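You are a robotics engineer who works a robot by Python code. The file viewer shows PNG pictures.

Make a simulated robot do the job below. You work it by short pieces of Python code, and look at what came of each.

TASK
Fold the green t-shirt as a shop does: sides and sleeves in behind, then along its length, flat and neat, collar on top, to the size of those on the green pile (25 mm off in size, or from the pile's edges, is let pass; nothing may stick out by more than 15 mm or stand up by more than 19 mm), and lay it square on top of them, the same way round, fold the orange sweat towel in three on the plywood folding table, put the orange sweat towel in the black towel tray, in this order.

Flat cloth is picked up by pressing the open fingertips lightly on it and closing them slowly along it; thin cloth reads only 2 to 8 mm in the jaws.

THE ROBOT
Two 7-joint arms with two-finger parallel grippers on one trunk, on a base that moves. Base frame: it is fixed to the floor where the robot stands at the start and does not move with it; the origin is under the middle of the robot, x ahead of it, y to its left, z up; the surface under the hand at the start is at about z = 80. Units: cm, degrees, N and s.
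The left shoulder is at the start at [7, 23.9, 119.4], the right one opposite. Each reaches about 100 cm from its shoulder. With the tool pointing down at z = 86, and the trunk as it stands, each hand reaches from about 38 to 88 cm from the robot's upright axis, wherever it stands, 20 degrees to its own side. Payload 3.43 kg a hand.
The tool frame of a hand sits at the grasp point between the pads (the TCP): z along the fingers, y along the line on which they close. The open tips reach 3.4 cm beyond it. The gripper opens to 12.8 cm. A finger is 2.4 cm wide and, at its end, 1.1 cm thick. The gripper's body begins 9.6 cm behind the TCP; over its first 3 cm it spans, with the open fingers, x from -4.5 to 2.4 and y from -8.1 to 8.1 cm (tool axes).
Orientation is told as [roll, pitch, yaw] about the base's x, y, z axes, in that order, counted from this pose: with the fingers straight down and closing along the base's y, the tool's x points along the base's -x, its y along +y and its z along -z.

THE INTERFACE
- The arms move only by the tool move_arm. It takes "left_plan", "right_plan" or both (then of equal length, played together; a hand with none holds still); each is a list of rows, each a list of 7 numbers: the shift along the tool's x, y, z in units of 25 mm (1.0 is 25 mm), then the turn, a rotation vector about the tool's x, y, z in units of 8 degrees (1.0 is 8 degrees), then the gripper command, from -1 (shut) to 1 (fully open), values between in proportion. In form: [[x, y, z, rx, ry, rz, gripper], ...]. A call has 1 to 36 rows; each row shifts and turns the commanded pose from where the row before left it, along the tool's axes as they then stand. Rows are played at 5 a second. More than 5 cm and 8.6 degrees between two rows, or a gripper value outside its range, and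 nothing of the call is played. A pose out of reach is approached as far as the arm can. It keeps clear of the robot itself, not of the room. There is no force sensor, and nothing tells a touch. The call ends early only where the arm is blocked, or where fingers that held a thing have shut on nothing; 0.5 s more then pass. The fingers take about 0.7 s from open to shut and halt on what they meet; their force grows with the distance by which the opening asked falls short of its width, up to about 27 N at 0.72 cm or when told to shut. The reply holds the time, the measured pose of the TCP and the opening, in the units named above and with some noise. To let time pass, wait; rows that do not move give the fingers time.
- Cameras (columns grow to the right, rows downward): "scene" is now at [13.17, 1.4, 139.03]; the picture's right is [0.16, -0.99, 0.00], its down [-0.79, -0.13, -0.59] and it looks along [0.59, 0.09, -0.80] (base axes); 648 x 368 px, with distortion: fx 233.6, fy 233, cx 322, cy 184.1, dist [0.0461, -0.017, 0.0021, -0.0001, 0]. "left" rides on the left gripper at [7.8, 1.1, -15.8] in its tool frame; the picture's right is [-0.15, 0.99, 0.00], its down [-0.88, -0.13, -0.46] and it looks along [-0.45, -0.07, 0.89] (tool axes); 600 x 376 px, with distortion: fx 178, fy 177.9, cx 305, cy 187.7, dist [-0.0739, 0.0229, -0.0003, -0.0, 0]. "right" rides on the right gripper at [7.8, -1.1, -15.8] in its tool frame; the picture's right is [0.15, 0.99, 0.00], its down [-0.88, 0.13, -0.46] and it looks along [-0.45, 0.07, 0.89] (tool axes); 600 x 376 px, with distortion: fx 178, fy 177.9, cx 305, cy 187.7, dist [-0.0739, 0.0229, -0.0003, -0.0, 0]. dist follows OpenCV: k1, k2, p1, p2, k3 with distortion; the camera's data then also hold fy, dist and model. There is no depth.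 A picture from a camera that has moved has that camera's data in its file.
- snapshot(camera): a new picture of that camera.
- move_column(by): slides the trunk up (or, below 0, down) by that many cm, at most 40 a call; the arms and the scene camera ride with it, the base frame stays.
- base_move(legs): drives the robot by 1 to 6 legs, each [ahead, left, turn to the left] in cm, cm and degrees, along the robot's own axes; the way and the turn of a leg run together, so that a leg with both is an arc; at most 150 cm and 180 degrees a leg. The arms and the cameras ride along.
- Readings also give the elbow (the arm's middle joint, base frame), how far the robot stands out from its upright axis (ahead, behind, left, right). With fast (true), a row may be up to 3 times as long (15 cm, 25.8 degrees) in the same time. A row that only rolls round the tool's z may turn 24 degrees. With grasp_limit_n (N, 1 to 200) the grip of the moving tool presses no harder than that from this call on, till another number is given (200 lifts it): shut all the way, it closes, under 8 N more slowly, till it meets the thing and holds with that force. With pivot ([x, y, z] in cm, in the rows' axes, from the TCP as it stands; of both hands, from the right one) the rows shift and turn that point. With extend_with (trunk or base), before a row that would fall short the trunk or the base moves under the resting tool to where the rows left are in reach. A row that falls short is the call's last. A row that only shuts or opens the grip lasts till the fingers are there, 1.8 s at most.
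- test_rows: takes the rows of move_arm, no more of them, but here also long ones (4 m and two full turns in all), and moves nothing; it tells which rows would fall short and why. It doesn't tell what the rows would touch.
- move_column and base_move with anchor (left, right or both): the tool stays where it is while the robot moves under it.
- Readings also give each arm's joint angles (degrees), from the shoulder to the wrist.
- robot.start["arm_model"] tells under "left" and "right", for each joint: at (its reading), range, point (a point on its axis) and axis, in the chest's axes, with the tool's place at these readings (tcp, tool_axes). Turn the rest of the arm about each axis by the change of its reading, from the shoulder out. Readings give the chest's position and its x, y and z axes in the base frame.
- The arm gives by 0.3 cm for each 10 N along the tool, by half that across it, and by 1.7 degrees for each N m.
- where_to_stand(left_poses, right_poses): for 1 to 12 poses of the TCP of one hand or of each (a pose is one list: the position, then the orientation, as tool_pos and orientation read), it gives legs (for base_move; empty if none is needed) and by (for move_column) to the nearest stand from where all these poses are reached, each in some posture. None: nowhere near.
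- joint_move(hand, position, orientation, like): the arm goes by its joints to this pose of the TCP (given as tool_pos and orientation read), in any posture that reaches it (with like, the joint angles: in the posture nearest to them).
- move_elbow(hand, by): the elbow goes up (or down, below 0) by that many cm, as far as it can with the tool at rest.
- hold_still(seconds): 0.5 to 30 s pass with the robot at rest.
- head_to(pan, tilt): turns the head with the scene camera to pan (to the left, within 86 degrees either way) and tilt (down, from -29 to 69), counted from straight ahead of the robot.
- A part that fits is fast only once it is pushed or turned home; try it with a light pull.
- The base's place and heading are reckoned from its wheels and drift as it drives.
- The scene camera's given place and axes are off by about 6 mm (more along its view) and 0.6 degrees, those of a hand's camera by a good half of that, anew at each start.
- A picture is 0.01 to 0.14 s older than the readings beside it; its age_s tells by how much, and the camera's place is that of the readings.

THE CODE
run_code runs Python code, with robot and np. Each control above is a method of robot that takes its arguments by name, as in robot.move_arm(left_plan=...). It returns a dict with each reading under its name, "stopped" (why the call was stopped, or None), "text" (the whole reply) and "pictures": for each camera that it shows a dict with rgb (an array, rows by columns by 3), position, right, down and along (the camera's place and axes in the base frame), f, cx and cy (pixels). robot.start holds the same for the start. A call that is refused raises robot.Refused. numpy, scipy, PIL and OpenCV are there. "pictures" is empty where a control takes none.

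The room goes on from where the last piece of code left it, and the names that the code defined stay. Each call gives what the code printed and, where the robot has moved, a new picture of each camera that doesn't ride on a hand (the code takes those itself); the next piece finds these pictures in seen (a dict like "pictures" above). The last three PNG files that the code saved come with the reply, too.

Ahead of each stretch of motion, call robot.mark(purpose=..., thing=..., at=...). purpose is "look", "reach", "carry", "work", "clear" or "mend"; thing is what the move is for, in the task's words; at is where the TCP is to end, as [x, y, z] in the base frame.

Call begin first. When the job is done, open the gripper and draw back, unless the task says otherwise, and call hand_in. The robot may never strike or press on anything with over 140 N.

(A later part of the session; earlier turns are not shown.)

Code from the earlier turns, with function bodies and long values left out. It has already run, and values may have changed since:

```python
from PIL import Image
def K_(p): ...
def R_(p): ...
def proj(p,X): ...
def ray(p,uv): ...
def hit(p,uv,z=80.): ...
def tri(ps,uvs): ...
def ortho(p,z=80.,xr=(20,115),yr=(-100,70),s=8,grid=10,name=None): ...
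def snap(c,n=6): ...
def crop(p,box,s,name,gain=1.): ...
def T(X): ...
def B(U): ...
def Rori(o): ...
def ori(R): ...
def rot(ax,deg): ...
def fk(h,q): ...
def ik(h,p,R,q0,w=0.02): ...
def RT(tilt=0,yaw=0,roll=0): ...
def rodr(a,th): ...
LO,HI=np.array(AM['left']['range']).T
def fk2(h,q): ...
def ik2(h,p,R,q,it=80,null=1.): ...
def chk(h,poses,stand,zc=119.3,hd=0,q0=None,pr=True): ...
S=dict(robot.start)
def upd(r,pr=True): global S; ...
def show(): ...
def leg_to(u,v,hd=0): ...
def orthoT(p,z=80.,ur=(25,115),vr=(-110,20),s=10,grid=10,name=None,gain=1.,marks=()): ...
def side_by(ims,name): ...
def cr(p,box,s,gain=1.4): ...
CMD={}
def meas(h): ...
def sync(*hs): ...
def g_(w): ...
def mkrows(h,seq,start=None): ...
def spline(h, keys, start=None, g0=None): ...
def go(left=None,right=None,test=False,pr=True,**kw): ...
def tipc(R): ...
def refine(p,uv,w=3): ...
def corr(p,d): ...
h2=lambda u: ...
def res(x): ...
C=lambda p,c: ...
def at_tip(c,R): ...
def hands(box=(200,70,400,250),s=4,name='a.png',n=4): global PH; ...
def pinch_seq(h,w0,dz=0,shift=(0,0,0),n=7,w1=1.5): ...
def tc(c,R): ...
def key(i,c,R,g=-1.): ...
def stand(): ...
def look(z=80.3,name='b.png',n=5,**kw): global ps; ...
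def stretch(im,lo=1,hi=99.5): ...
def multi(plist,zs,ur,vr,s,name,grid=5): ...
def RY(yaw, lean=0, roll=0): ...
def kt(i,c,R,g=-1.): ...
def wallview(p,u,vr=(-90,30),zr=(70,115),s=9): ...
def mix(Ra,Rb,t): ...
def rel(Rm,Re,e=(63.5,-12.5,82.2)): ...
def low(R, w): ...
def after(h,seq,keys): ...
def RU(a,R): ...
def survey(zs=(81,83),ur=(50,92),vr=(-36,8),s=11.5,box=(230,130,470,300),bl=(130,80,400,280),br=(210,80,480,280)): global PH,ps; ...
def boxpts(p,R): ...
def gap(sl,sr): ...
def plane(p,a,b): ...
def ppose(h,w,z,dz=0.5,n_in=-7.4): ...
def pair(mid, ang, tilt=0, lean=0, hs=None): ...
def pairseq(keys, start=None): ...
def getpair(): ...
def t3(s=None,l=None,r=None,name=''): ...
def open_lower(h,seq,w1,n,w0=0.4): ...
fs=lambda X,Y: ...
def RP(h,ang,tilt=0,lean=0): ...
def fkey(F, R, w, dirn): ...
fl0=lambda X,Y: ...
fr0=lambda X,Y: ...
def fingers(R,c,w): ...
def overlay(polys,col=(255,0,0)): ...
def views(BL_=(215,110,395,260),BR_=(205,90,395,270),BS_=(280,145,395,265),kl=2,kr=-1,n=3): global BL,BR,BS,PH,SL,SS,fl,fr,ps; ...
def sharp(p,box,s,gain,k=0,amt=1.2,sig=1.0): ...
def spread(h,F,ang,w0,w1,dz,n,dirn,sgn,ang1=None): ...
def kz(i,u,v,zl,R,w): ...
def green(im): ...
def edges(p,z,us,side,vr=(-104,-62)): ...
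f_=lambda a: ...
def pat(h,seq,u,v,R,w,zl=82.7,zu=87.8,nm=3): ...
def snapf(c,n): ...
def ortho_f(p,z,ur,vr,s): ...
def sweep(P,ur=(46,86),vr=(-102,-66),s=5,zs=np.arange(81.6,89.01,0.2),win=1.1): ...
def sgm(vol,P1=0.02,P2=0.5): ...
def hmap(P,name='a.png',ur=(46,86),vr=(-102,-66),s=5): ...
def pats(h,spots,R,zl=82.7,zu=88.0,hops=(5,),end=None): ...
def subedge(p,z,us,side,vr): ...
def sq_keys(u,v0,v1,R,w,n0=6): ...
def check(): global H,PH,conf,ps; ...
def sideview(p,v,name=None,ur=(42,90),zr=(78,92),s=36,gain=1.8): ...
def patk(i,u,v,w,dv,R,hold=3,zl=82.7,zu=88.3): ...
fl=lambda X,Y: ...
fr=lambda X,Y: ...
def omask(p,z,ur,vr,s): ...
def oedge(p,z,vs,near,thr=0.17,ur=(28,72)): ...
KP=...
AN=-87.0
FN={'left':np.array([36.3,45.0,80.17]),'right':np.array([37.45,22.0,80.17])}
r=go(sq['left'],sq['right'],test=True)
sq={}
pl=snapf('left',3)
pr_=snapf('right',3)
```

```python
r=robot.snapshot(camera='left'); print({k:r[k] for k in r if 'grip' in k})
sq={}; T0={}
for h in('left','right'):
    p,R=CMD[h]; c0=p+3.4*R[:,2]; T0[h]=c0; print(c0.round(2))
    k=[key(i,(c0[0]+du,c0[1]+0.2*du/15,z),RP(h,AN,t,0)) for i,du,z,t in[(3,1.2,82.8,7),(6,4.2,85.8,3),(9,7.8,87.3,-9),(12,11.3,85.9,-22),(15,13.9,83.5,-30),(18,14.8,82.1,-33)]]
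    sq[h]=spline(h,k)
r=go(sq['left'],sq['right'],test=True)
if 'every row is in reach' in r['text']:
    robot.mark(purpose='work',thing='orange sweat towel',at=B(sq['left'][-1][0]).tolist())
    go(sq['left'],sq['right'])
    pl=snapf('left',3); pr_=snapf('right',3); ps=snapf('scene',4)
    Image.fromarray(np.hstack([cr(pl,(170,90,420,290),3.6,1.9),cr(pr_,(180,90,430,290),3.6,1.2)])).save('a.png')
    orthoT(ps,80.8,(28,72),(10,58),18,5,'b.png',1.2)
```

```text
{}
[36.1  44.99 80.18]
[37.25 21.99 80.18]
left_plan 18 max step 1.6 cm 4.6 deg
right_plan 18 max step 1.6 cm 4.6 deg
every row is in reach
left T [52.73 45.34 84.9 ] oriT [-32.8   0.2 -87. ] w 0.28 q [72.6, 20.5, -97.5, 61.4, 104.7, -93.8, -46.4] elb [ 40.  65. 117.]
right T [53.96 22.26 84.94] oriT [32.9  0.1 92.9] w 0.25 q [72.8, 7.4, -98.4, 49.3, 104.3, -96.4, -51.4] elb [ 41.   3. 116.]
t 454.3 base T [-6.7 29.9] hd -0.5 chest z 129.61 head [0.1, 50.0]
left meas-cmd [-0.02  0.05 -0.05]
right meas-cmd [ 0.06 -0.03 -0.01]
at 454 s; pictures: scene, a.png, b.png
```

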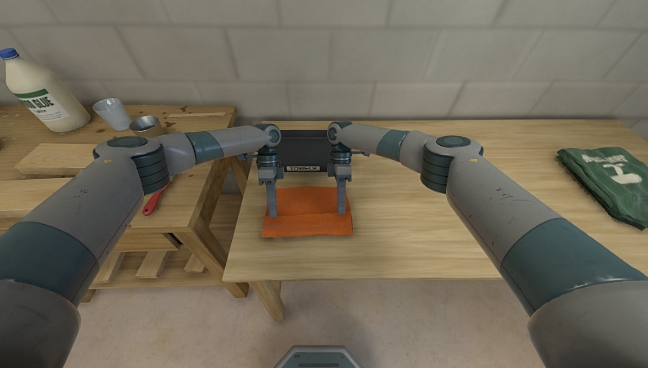

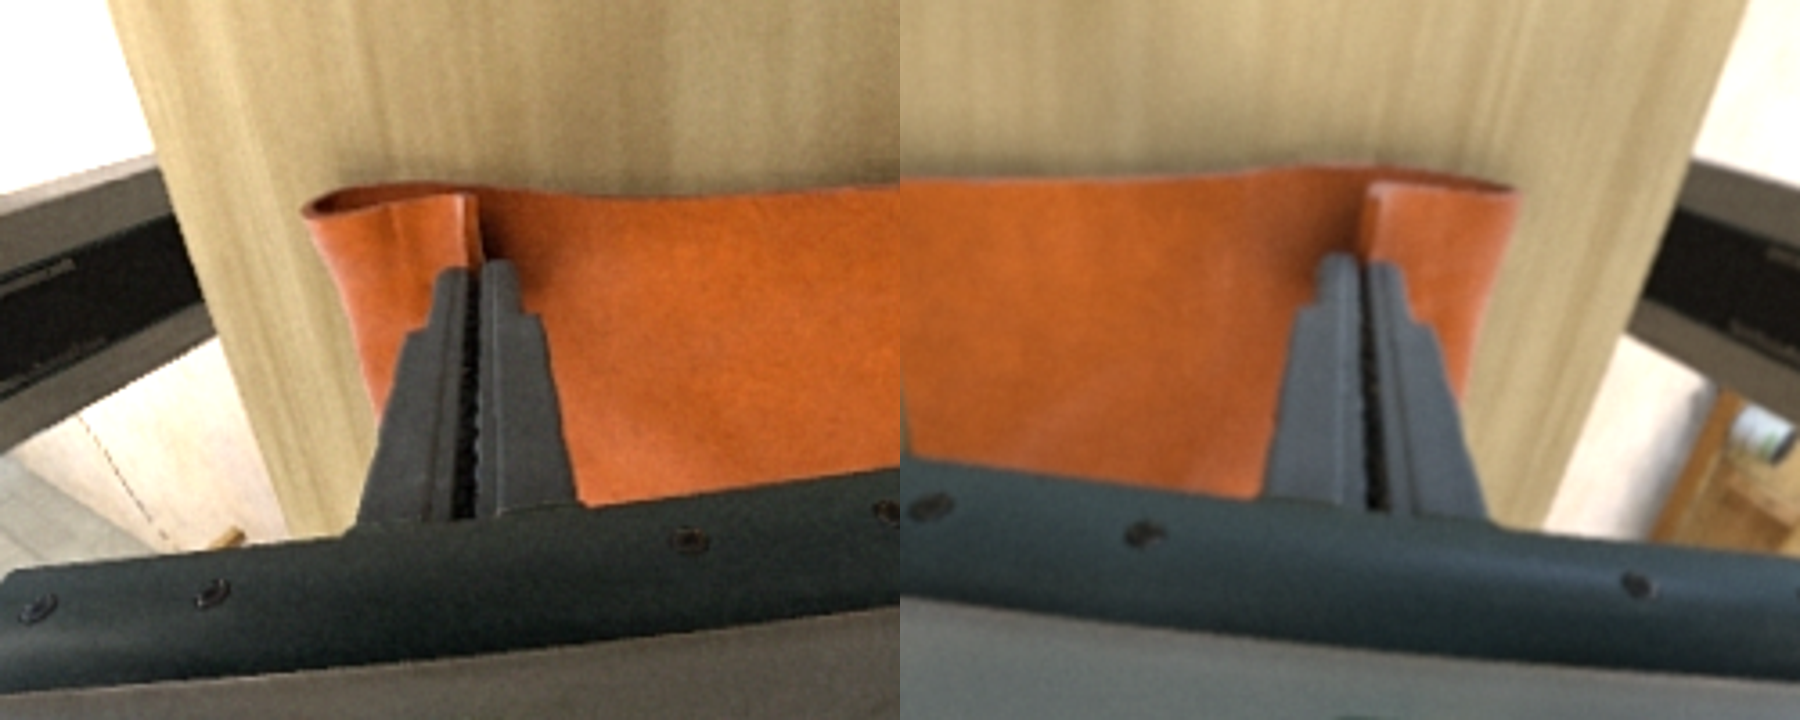

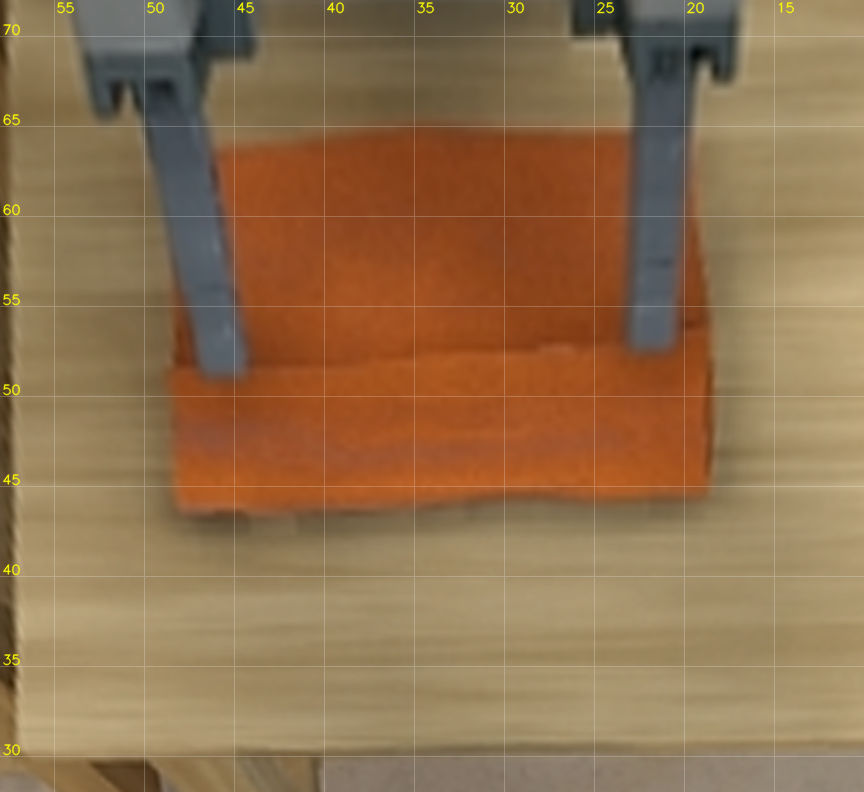

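```python
vs=[47,45,42,38,34,30,26,22,20]
for z in(80.8,81.1):
    print(z,'nose scene',oedge(ps,z,vs,True))
print('far scene',oedge(ps,80.35,vs,False)); print('far L',oedge(pl,80.35,vs,False)); print('far R',oedge(pr_,80.35,vs,False))
print('nose L',oedge(pl,81.0,vs,True)); print('nose R',oedge(pr_,81.0,vs,True))
pl=snapf('left',8); pr_=snapf('right',8)
Image.fromarray(np.hstack([cr(pl,(245,125,335,185),10,1.9),cr(pr_,(280,125,370,185),10,1.2)])).save('a.png')
a=orthoT(pl,81.0,(38,70),(38,56),30,2,None,1.9); b=orthoT(pr_,81.0,(38,70),(12,30),30,2,None,1.1)
Image.fromarray(np.hstack([a,b])).save('b.png')
```

```text
80.8 nose scene [43.7, 43.5, 43.6, 43.8, 44.0, 44.4, 44.3, 44.4, 44.5]
81.1 nose scene [43.5, 43.4, 43.5, 43.6, 43.9, 44.2, 44.1, 44.2, 44.3]
far scene [51.5, 64.2, 64.5, 65.1, 65.5, 65.1, 65.0, 52.6, 57.4]
far L [63.7, 63.9, 64.0, 57.0, None, None, None, None, None]
far R [None, None, None, None, None, 57.0, 64.5, 64.7, 64.8]
nose L [42.6, 43.5, 43.6, 53.4, None, None, None, None, None]
nose R [None, None, None, None, None, 53.9, 44.9, 45.0, 44.8]
at 454 s; pictures: a.png, b.png
```

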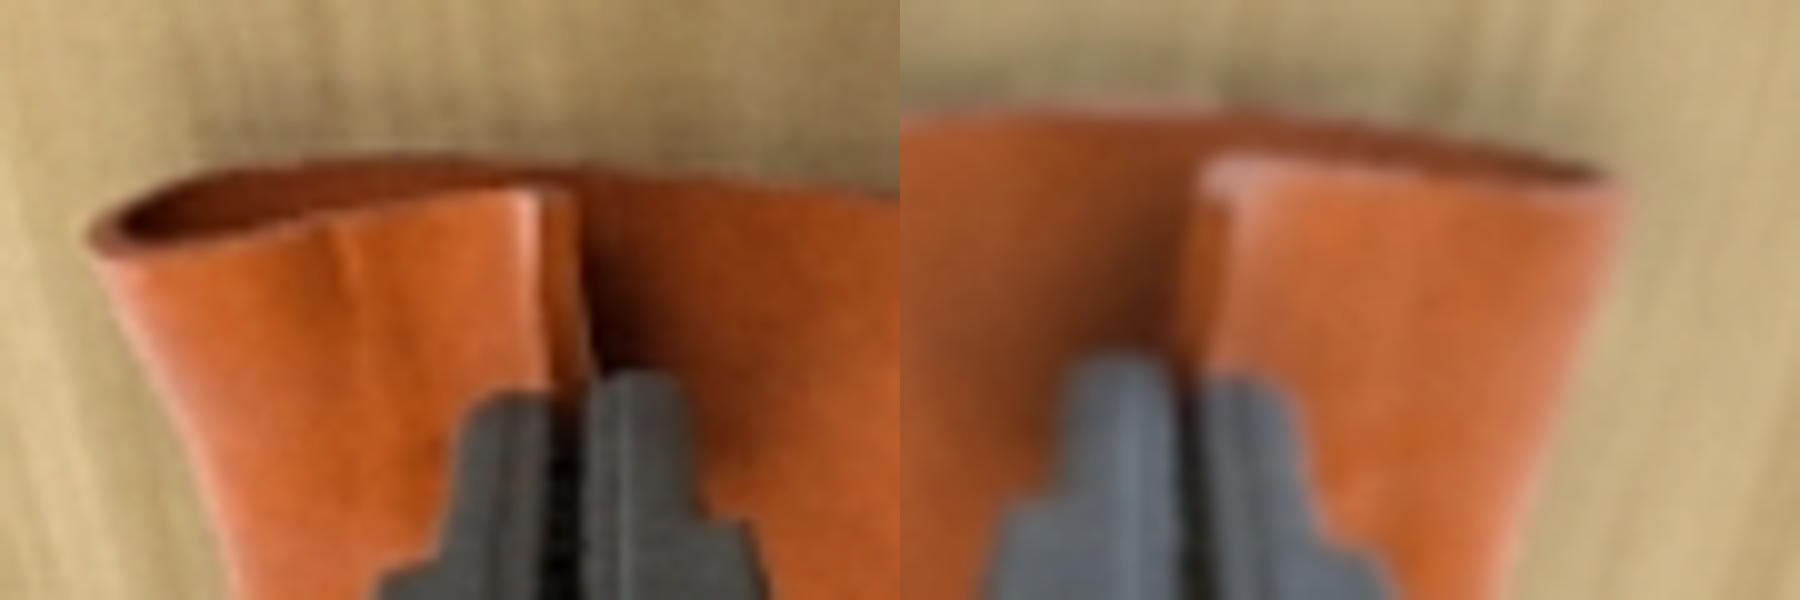

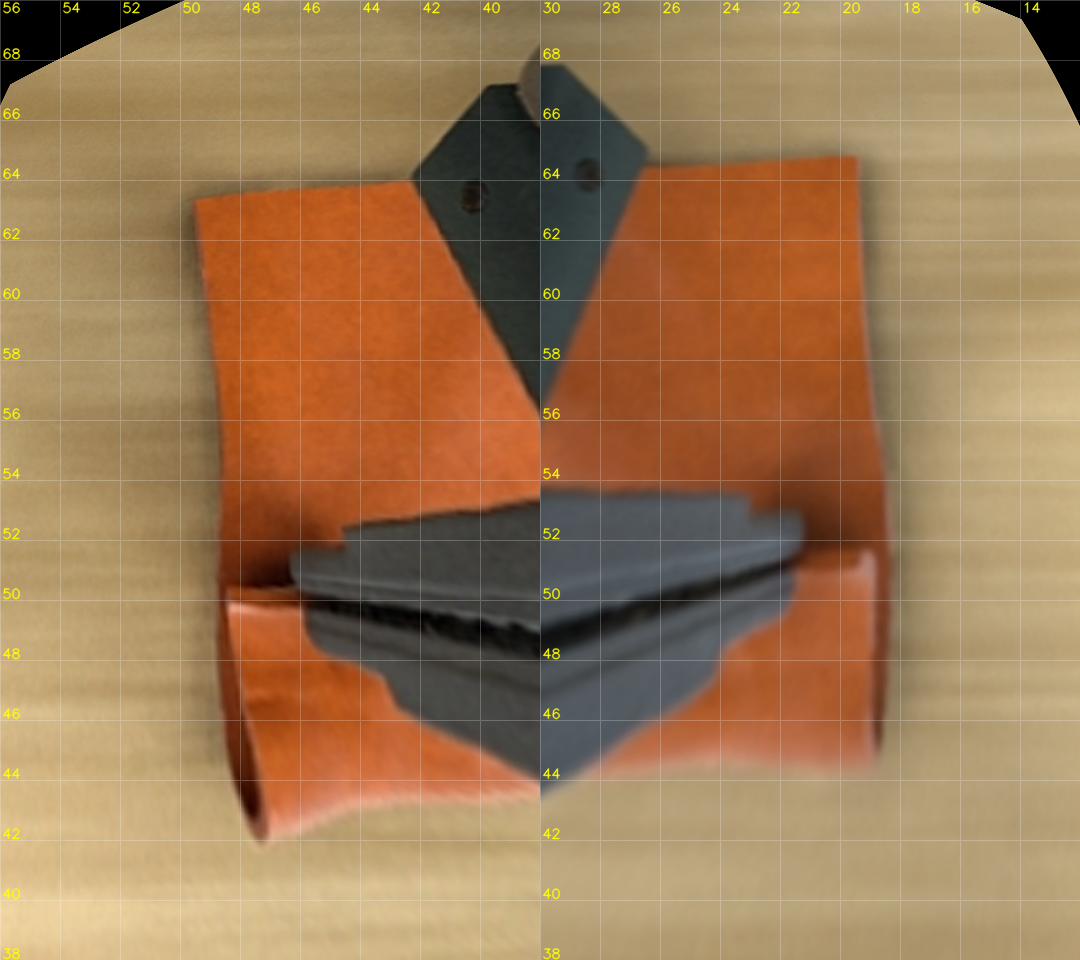

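```python
FF={'left':np.array([62.0,46.1,80.2]),'right':np.array([63.0,22.9,80.2])}
sq={}
for h,du in(('left',0.2),('right',0.35)):
    p,R=CMD[h]; c=p+3.4*R[:,2]
    s=spline(h,[key(2,(c[0]+du,c[1]-0.05,81.6),R)])
    s+=open_lower(h,s,1.8,3,0.3); s+=[s[-1]]
    p,R=s[-1][:2]; c=p+3.4*R[:,2]
    Rf=RP(h,AN,-3,0)
    s+=after(h,s,[key(3,c+[2.2,0,0.7],RP(h,AN,-29,0),g_(1.8)),key(7,c+[7.5,(FF[h][1]-c[1])*0.6,3.0],RP(h,AN,-15,0),g_(2.6)),(12,)+fkey(FF[h]+[0,0,3.0],Rf,3.2,(1,0,0))])
    sq[h]=s
r=go(sq['left'],sq['right'],test=True)
if 'every row is in reach' in r['text']:
    robot.mark(purpose='work',thing='orange sweat towel',at=B(sq['left'][5][0]).tolist())
    go(sq['left'][:6],sq['right'][:6],pr=False)
    robot.mark(purpose='reach',thing='orange sweat towel',at=B(sq['left'][-1][0]).tolist())
    go(sq['left'][6:],sq['right'][6:])
    pl=snapf('left',4); pr_=snapf('right',4); ps=snapf('scene',4)
    Image.fromarray(np.hstack([cr(pl,(120,90,370,290),3.6,1.9),cr(pr_,(230,90,480,290),3.6,1.2)])).save('a.png')
    orthoT(ps,80.8,(34,72),(10,58),20,5,'b.png',1.2)
    vs=[47,46,45,42,38,34,30,26,23,22,20]
    print('nose scene',oedge(ps,81.0,vs,True));print('far scene',oedge(ps,80.35,vs,False)); print('far L',oedge(pl,80.35,[49,48.5,48,47,46,44],False)); print('far R',oedge(pr_,80.35,[25,23,22,21,20.5,20],False))
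```

```text
left_plan 18 max step 1.5 cm 4.0 deg
right_plan 18 max step 1.5 cm 4.0 deg
every row is in reach
left T [63.78 46.24 86.49] oriT [ -3.1  -0.2 -87. ] w 3.08 q [78.1, 23.6, -99.6, 68.6, 87.2, -74.5, -40.5] elb [ 40.  68. 121.]
right T [64.82 22.84 86.54] oriT [ 2.9  0.1 92.9] w 3.23 q [78.6, 10.8, -101.1, 58.8, 89.0, -74.8, -44.3] elb [ 42.   1. 121.]
t 458.7 base T [-6.7 29.9] hd -0.5 chest z 129.57 head [0.1, 50.0]
left meas-cmd [ 0.01  0.05 -0.02]
right meas-cmd [ 0.04 -0.15  0.03]
nose scene [43.5, 43.5, 43.4, 43.5, 43.7, 43.9, 44.3, 44.2, 44.4, 44.5, 44.6]
far scene [63.0, 63.2, 64.1, 64.4, 65.0, 65.5, 65.2, 65.0, 64.4, 64.3, 65.0]
far L [63.6, 63.7, 63.8, 63.9, 64.0, 64.1]
far R [64.7, 64.8, 64.9, 64.9, 65.0, 65.0]
at 459 s; pictures: scene, a.png, b.png
```

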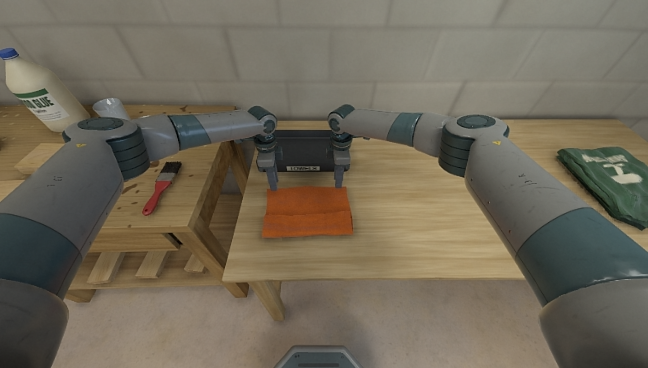

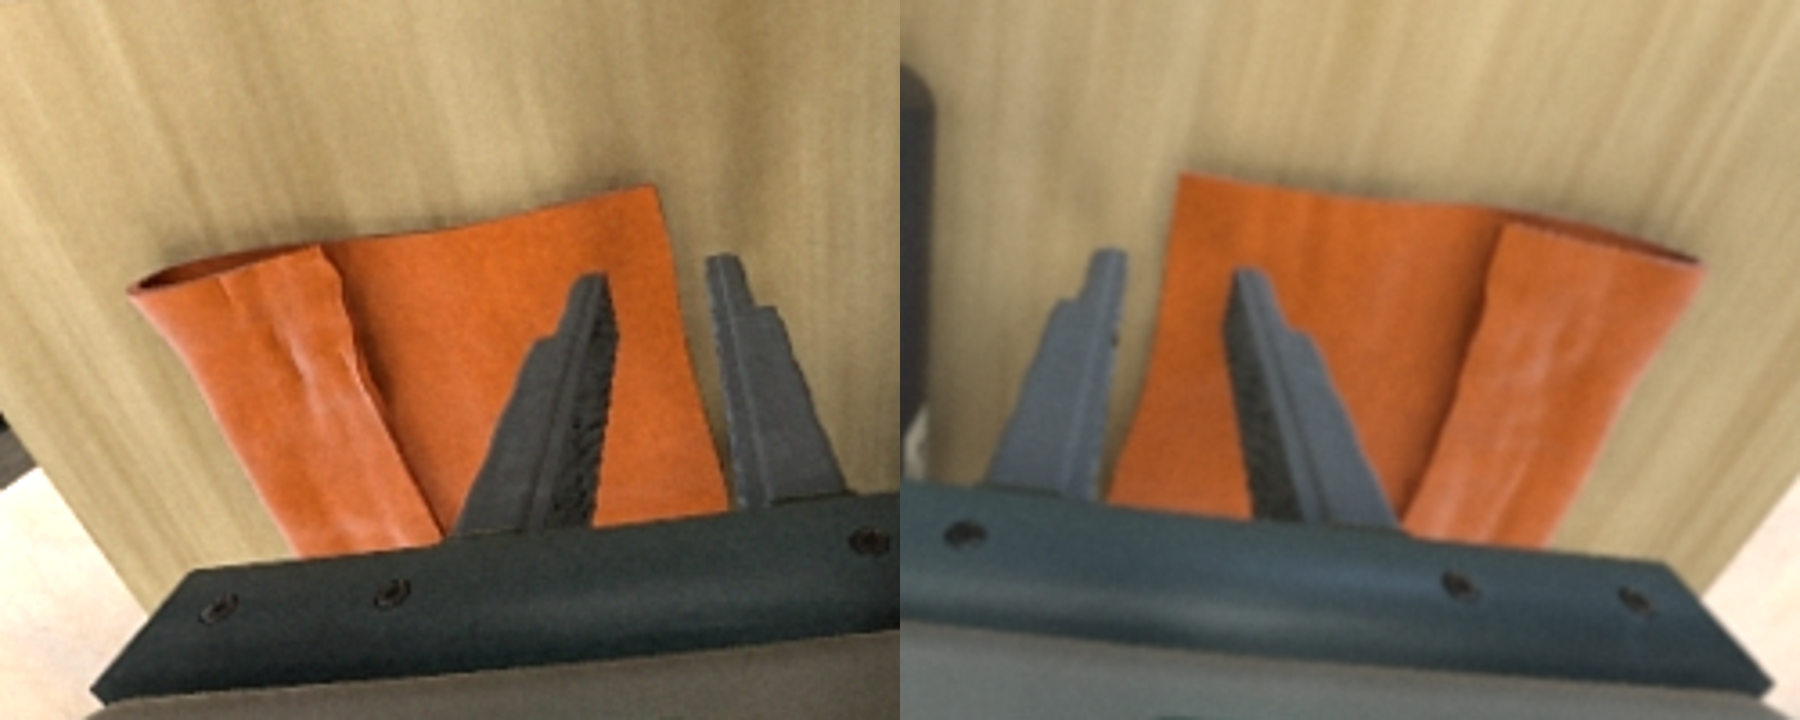

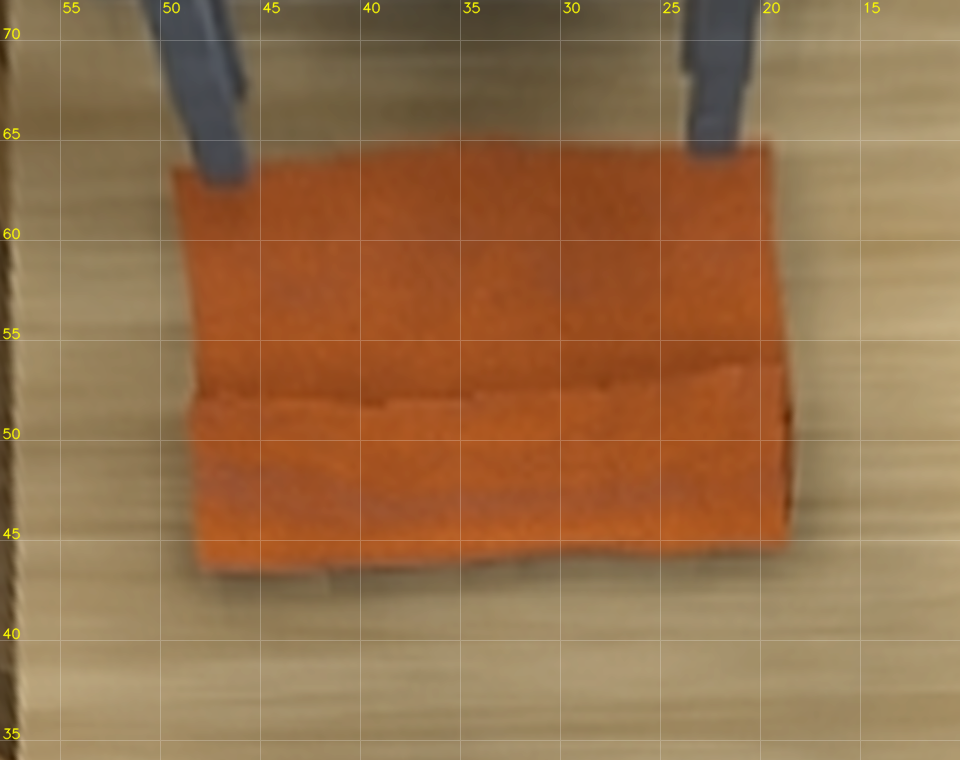

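```python
sq={}
for h in('left','right'):
    F=FF[h]; R=RP(h,AN,-3,0)
    s=spline(h,[(2,)+fkey(F+[0,0,1.1],R,3.2,(1,0,0)),(5,)+fkey(F-[0,0,0.03],R,3.2,(1,0,0))]); s+=[s[-1]]
    s+=spread(h,F,AN,3.2,1.4,0.25,4,(1,0,0),-1)[1:]
    R=s[-1][1]; p,_,_=fkey(F,R,0.4,(1,0,0))
    s+=[(p,R,-1.)]*4
    sq[h]=s
r=go(sq['left'],sq['right'],test=True)
if 'every row is in reach' in r['text']:
    robot.mark(purpose='reach',thing='orange sweat towel',at=B(sq['left'][-1][0]).tolist())
    go(sq['left'],sq['right'])
    pl=snapf('left',3); pr_=snapf('right',3)
    Image.fromarray(np.hstack([cr(pl,(230,120,380,240),6,1.9),cr(pr_,(230,120,380,240),6,1.2)])).save('a.png')
```

```text
left_plan 14 max step 1.0 cm 0.9 deg
right_plan 14 max step 1.0 cm 0.9 deg
every row is in reach
left T [62.65 46.12 83.82] oriT [ -5.8  -0.2 -86.9] w 0.85 q [75.4, 22.4, -99.0, 65.8, 87.6, -74.8, -42.3] elb [ 40.  67. 119.]
right T [63.67 22.81 83.77] oriT [ 5.7 -0.2 92.9] w 0.68 q [75.7, 9.6, -100.4, 55.4, 89.3, -75.4, -46.6] elb [ 42.   2. 118.]
t 461.6 base T [-6.7 29.9] hd -0.5 chest z 129.59 head [0.1, 50.0]
left meas-cmd [ 0.11 -0.01  0.26]
right meas-cmd [ 0.13 -0.11  0.21]
at 462 s; pictures: scene, a.png
```

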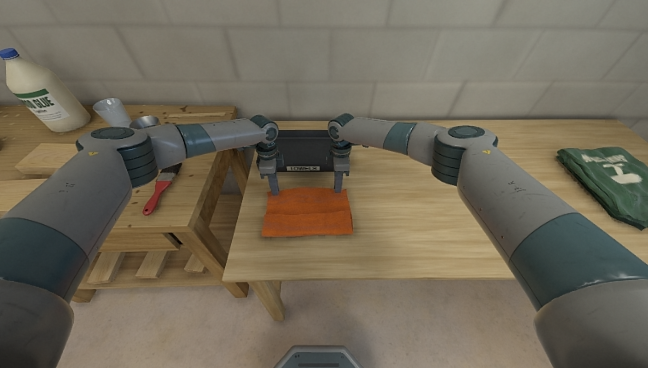

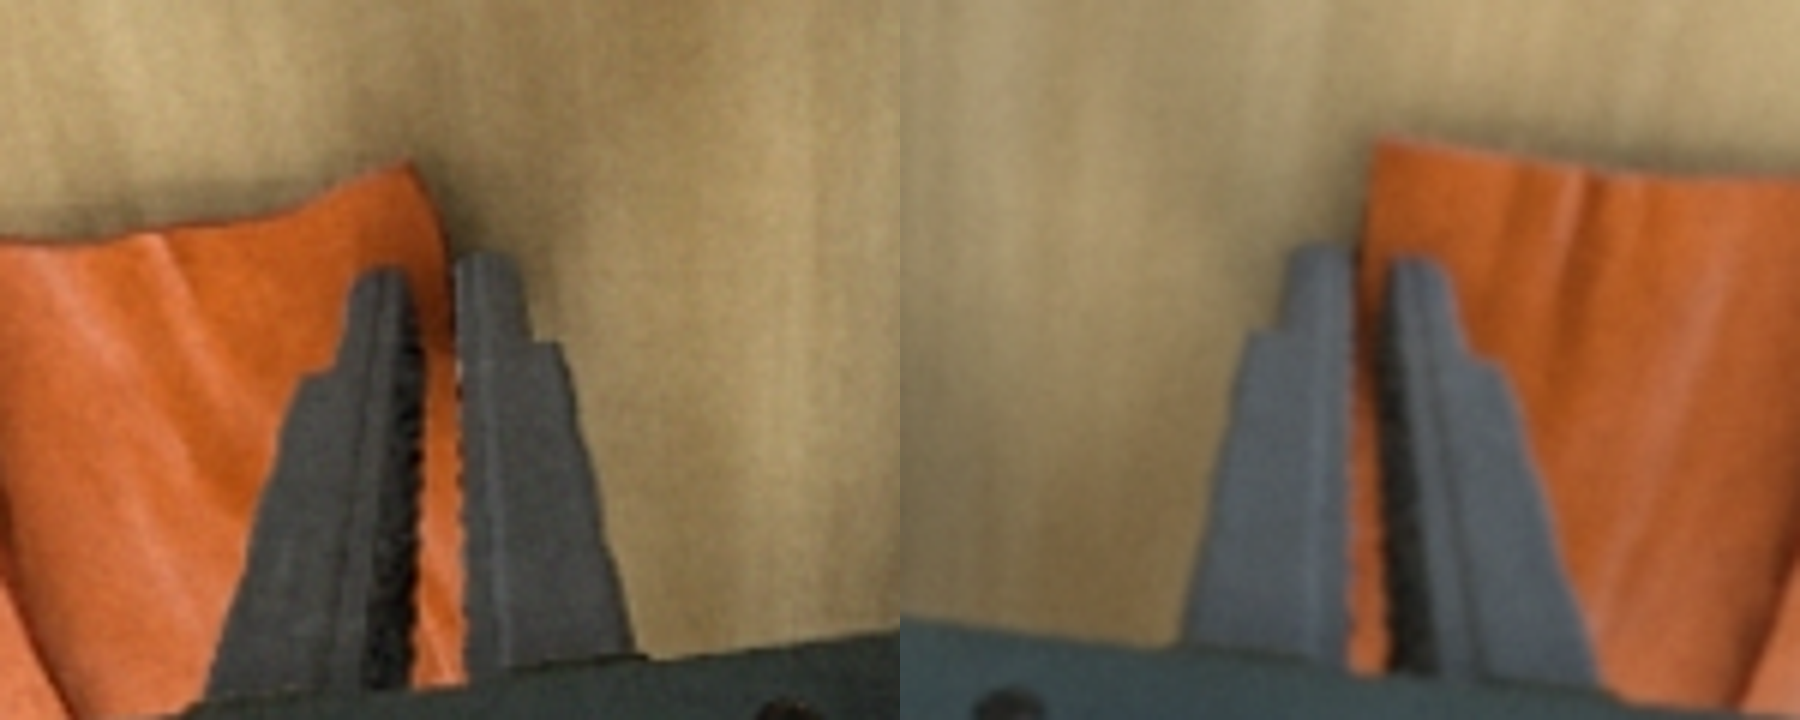

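```python
sq={}
for h in('left','right'):
    p,R=CMD[h]; c0=p+3.4*R[:,2]; T0[h]=c0; print(c0.round(2))
    k=[key(i,(c0[0]+du,c0[1]+0.9*du/17,z),RP(h,AN,t,0)) for i,du,z,t in[(4,-1.3,83.0,-7),(7,-4.7,86.4,-2),(10,-8.8,88.3,12),(13,-12.9,87.0,27),(16,-15.9,84.7,38),(19,-17.0,83.2,42)]]
    sq[h]=spline(h,k)
r=go(sq['left'],sq['right'],test=True)
if 'every row is in reach' in r['text']:
    robot.mark(purpose='work',thing='orange sweat towel',at=B(sq['left'][-1][0]).tolist())
    go(sq['left'],sq['right'])
    pl=snapf('left',6); pr_=snapf('right',6); ps=snapf('scene',4)
    Image.fromarray(np.hstack([cr(pl,(220,90,420,250),4.5,1.9),cr(pr_,(190,90,390,250),4.5,1.2)])).save('a.png')
    orthoT(ps,81.5,(34,66),(10,58),20,5,'b.png',1.2)
    a=orthoT(pl,81.5,(38,60),(36,56),36,2,None,1.9); b=orthoT(pr_,81.5,(38,60),(12,32),36,2,None,1.1)
    Image.fromarray(np.hstack([a,b])).save('c.png')
```

```text
[62.2  46.11 80.18]
[63.2  22.91 80.18]
left_plan 19 max step 1.9 cm 5.2 deg
right_plan 19 max step 1.9 cm 5.2 deg
every row is in reach
left T [42.84 45.12 85.63] oriT [ 42.    0.1 -87. ] w 0.28 q [66.0, 35.0, -116.2, 131.5, 8.5, -92.8, 24.0] elb [ 34.  76. 114.]
right T [44.02 21.77 85.77] oriT [-41.8   0.1  92.8] w 0.28 q [70.5, 24.2, -118.9, 126.7, 13.2, -90.5, 25.2] elb [ 38.  -9. 115.]
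t 466.0 base T [-6.7 29.9] hd -0.5 chest z 129.73 head [0.1, 50.0]
left meas-cmd [-0.08  0.03 -0.1 ]
right meas-cmd [ 0.09 -0.13  0.04]
at 466 s; pictures: scene, a.png, b.png, c.png
```

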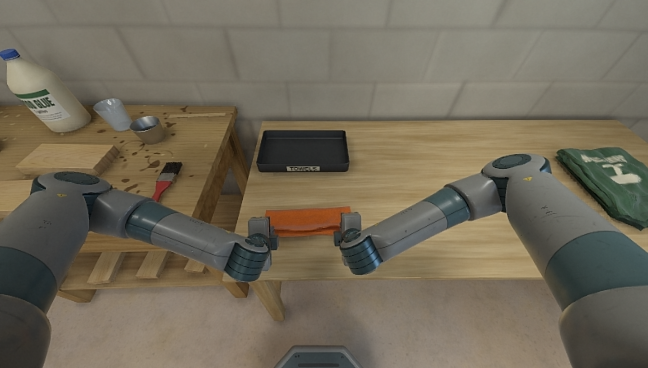

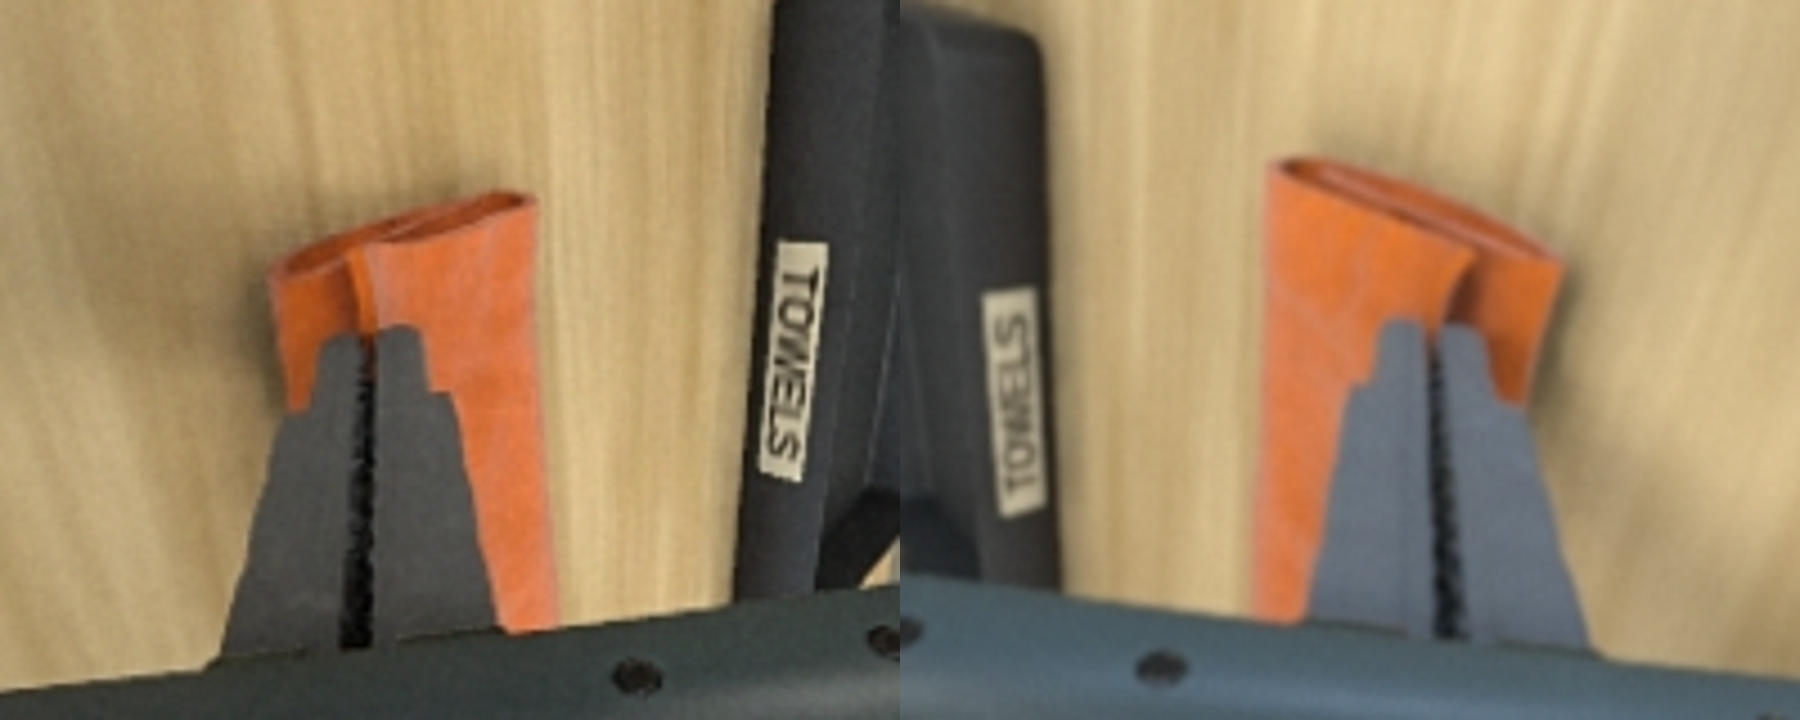

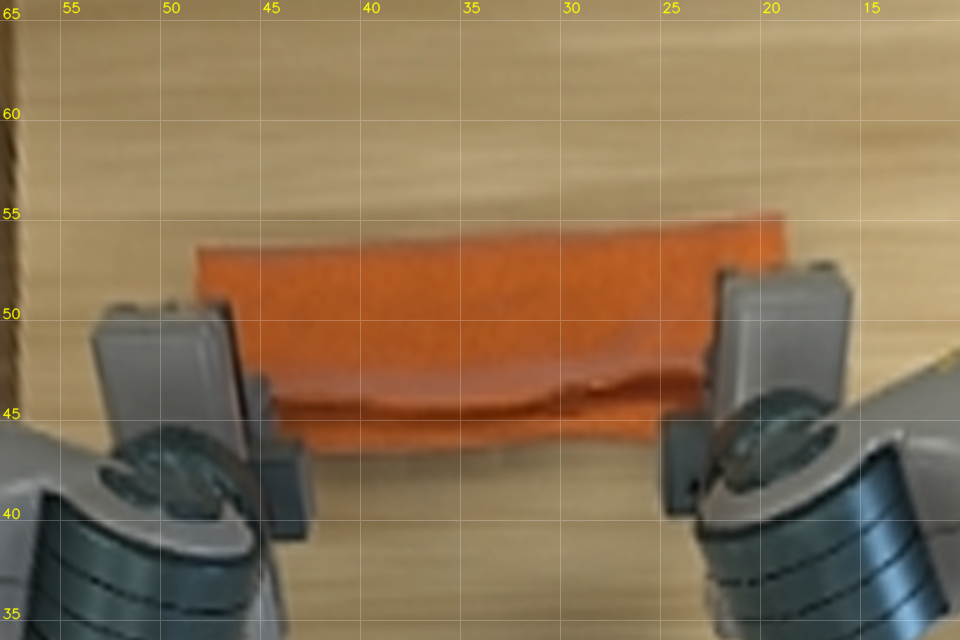

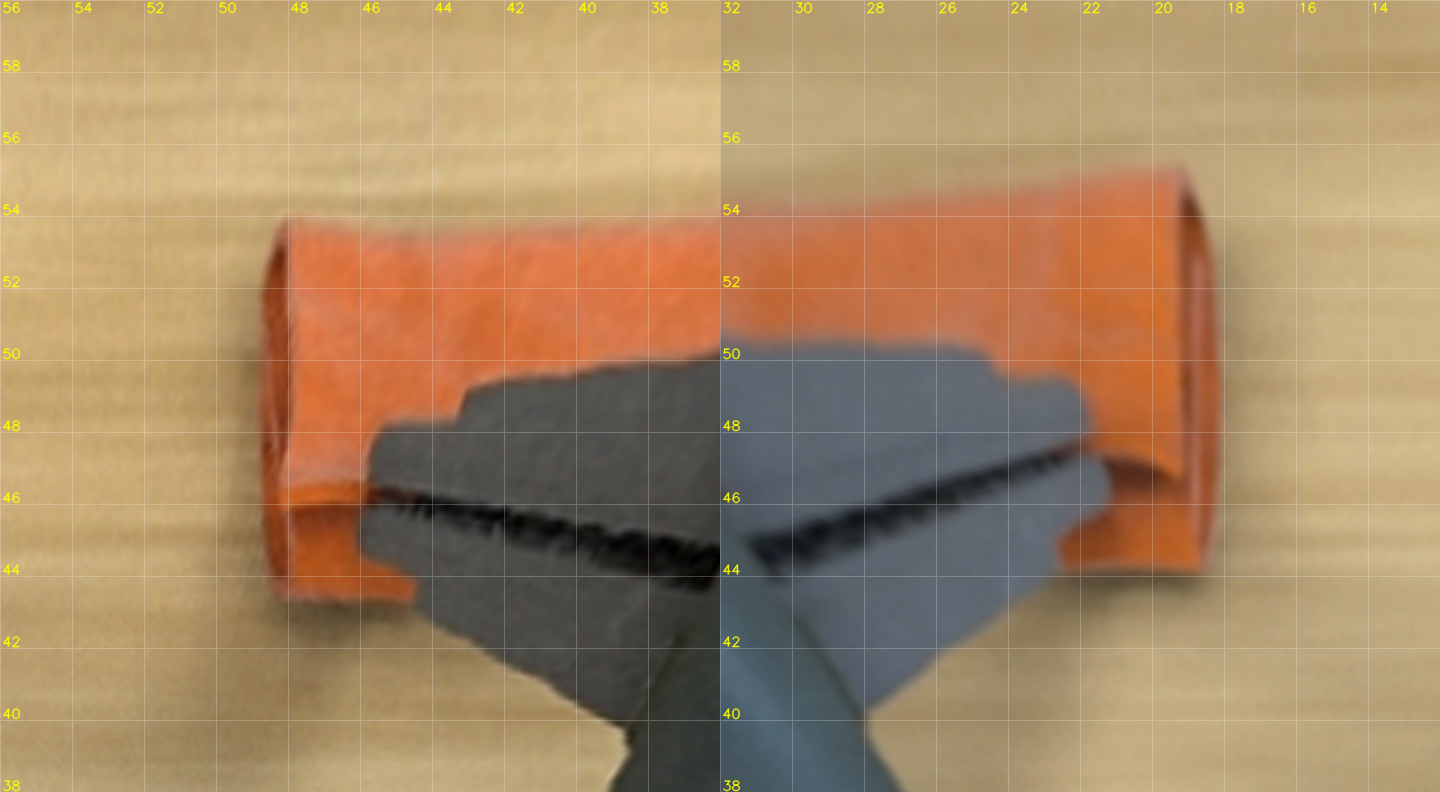

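```python
sq={}
for h,du,dv in(('left',-0.55,0.0),('right',-0.95,-0.1)):
    p,R=CMD[h]; c=p+3.4*R[:,2]
    s=spline(h,[key(3,(c[0]+du,c[1]+dv,82.85),R)])
    s+=open_lower(h,s,1.8,3,0.3); s+=[s[-1]]
    p,R=s[-1][:2]; c=p+3.4*R[:,2]
    s+=after(h,s,[key(3,c+[-2.3,0,0.7],RP(h,AN,36,0),g_(1.8)),key(7,c+[-3.0,0,3.6],RP(h,AN,18,0),g_(3.0)),key(11,(c[0]-1.2,c[1],88.0),RP(h,AN,4,0),g_(4.2))])
    sq[h]=s
r=go(sq['left'],sq['right'],test=True)
if 'every row is in reach' in r['text']:
    robot.mark(purpose='work',thing='orange sweat towel',at=B(sq['left'][6][0]).tolist())
    go(sq['left'][:7],sq['right'][:7],pr=False)
    robot.mark(purpose='clear',thing='orange sweat towel',at=B(sq['left'][-1][0]).tolist())
    go(sq['left'][7:],sq['right'][7:])
    pl=snapf('left',6); pr_=snapf('right',6); ps=snapf('scene',4)
    Image.fromarray(np.hstack([cr(pl,(240,110,440,270),4.5,1.9),cr(pr_,(170,110,370,270),4.5,1.2)])).save('a.png')
    orthoT(ps,81.5,(34,66),(10,58),20,5,'b.png',1.2)
    a=orthoT(pl,81.5,(38,60),(32,54),36,2,None,1.9); b=orthoT(pr_,81.5,(38,60),(13,35),36,2,None,1.1)
    Image.fromarray(np.hstack([a,b])).save('c.png')
```

```text
left_plan 18 max step 1.0 cm 5.1 deg
right_plan 18 max step 1.0 cm 5.1 deg
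every row is in reach
left T [43.71 45.24 91.42] oriT [  4.2   0.  -87.1] w 4.25 q [80.4, 38.2, -102.9, 120.7, 69.1, -77.9, -0.7] elb [ 36.  77. 123.]
right T [44.37 21.87 91.49] oriT [-4.1  0.  92.9] w 4.2 q [82.4, 26.7, -104.7, 115.3, 71.3, -76.7, -1.2] elb [ 39. -11. 124.]
t 470.4 base T [-6.7 29.9] hd -0.5 chest z 129.76 head [0.1, 50.0]
left meas-cmd [-0.06  0.01  0.03]
right meas-cmd [ 0.   -0.06  0.1 ]
at 470 s; pictures: scene, a.png, b.png, c.png
```

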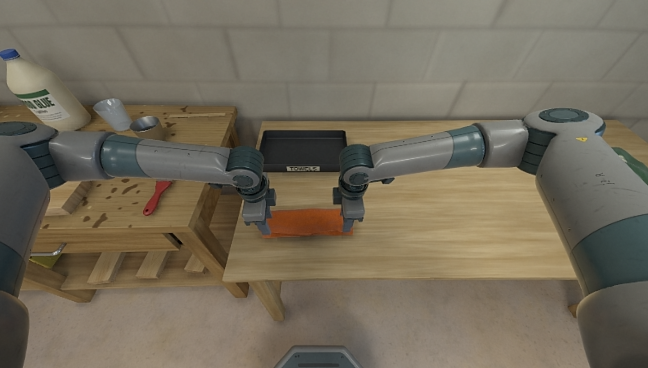

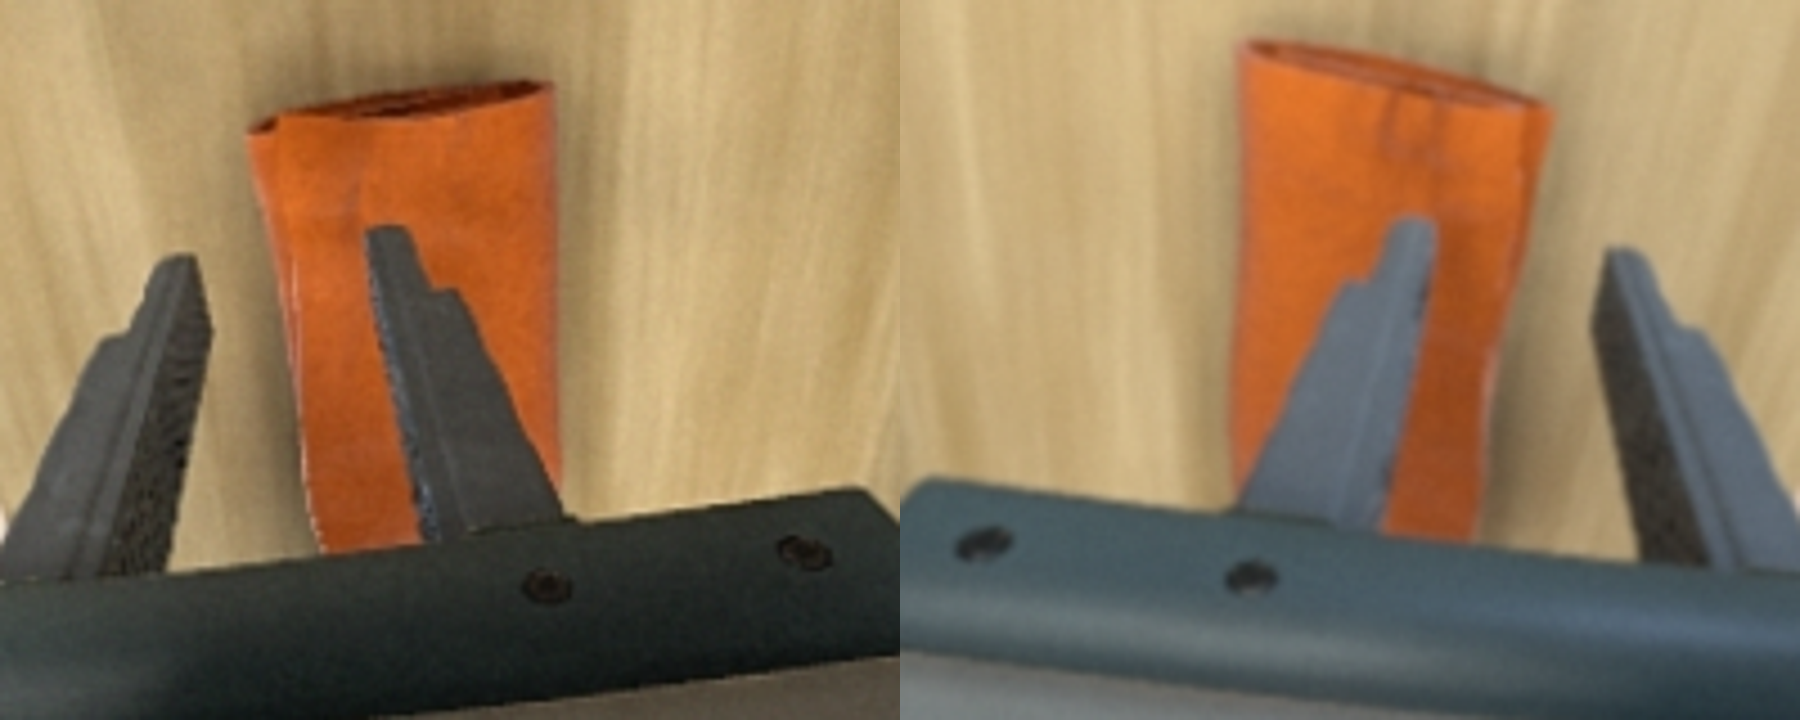

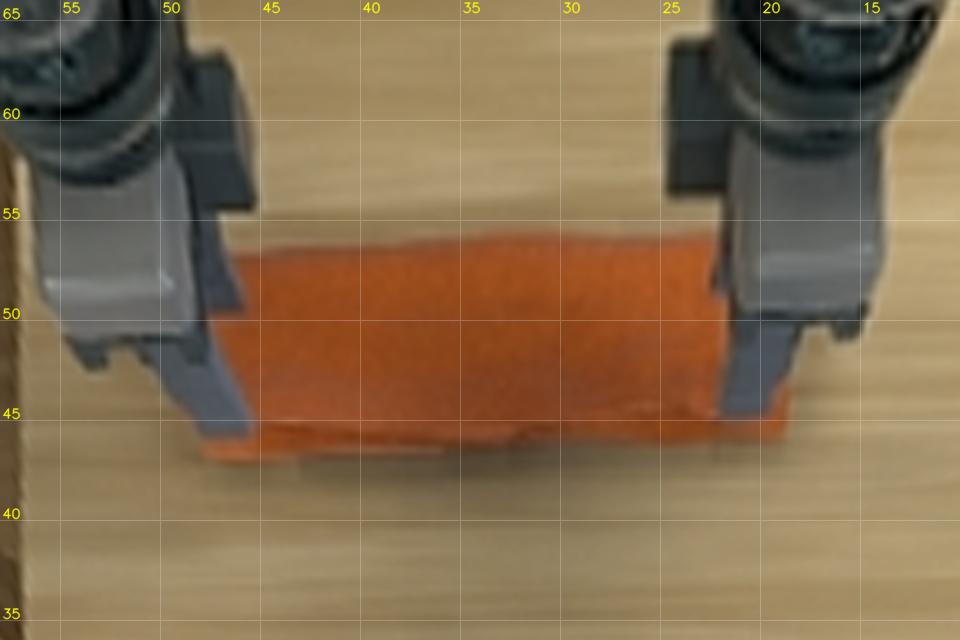

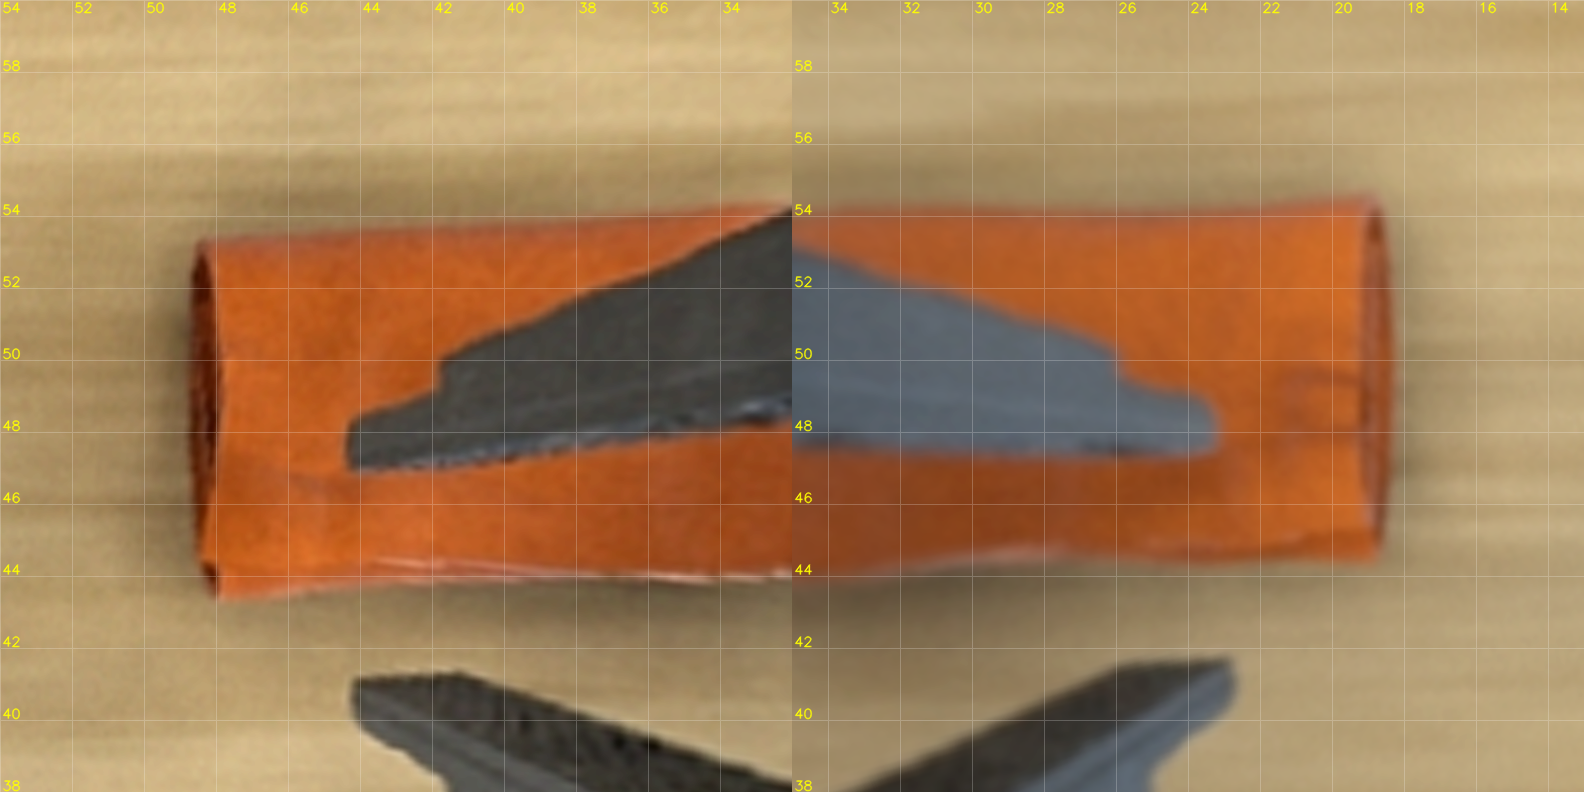

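```python
AN=-88.0
FC={'left':np.array([46.7,44.4,80.85]),'right':np.array([47.45,22.7,80.85])}
sq={}
for h in('left','right'):
    F=FC[h]; R=RP(h,AN,9.0,0)
    s=spline(h,[(4,)+fkey(F+[0,0,2.6],R,4.2,(-1,0,0)),(9,)+fkey(F,R,4.2,(-1,0,0))]); sq[h]=s
r=go(sq['left'],sq['right'],test=True)
if 'every row is in reach' in r['text']:
    robot.mark(purpose='reach',thing='orange sweat towel',at=B(sq['left'][-1][0]).tolist())
    go(sq['left'],sq['right'])
    pl=snapf('left',4); pr_=snapf('right',4)
    Image.fromarray(np.hstack([cr(pl,(230,100,430,260),4.5,1.9),cr(pr_,(180,100,380,260),4.5,1.2)])).save('a.png')
```

```text
left_plan 9 max step 1.5 cm 1.7 deg
right_plan 9 max step 1.5 cm 1.7 deg
every row is in reach
left T [44.04 44.39 84.02] oriT [  9.2  -0.1 -88. ] w 4.25 q [73.6, 35.6, -107.2, 117.1, 55.2, -73.4, 2.5] elb [ 36.  76. 118.]
right T [44.85 22.52 84.04] oriT [-9.1  0.1 92. ] w 4.2 q [75.9, 24.5, -109.2, 111.5, 58.2, -72.6, 3.2] elb [ 39.  -9. 119.]
t 472.5 base T [-6.7 29.9] hd -0.5 chest z 129.77 head [0.1, 50.0]
left meas-cmd [-0.06  0.08  0.14]
right meas-cmd [ 0.01 -0.08  0.16]
at 473 s; pictures: scene, a.png
```

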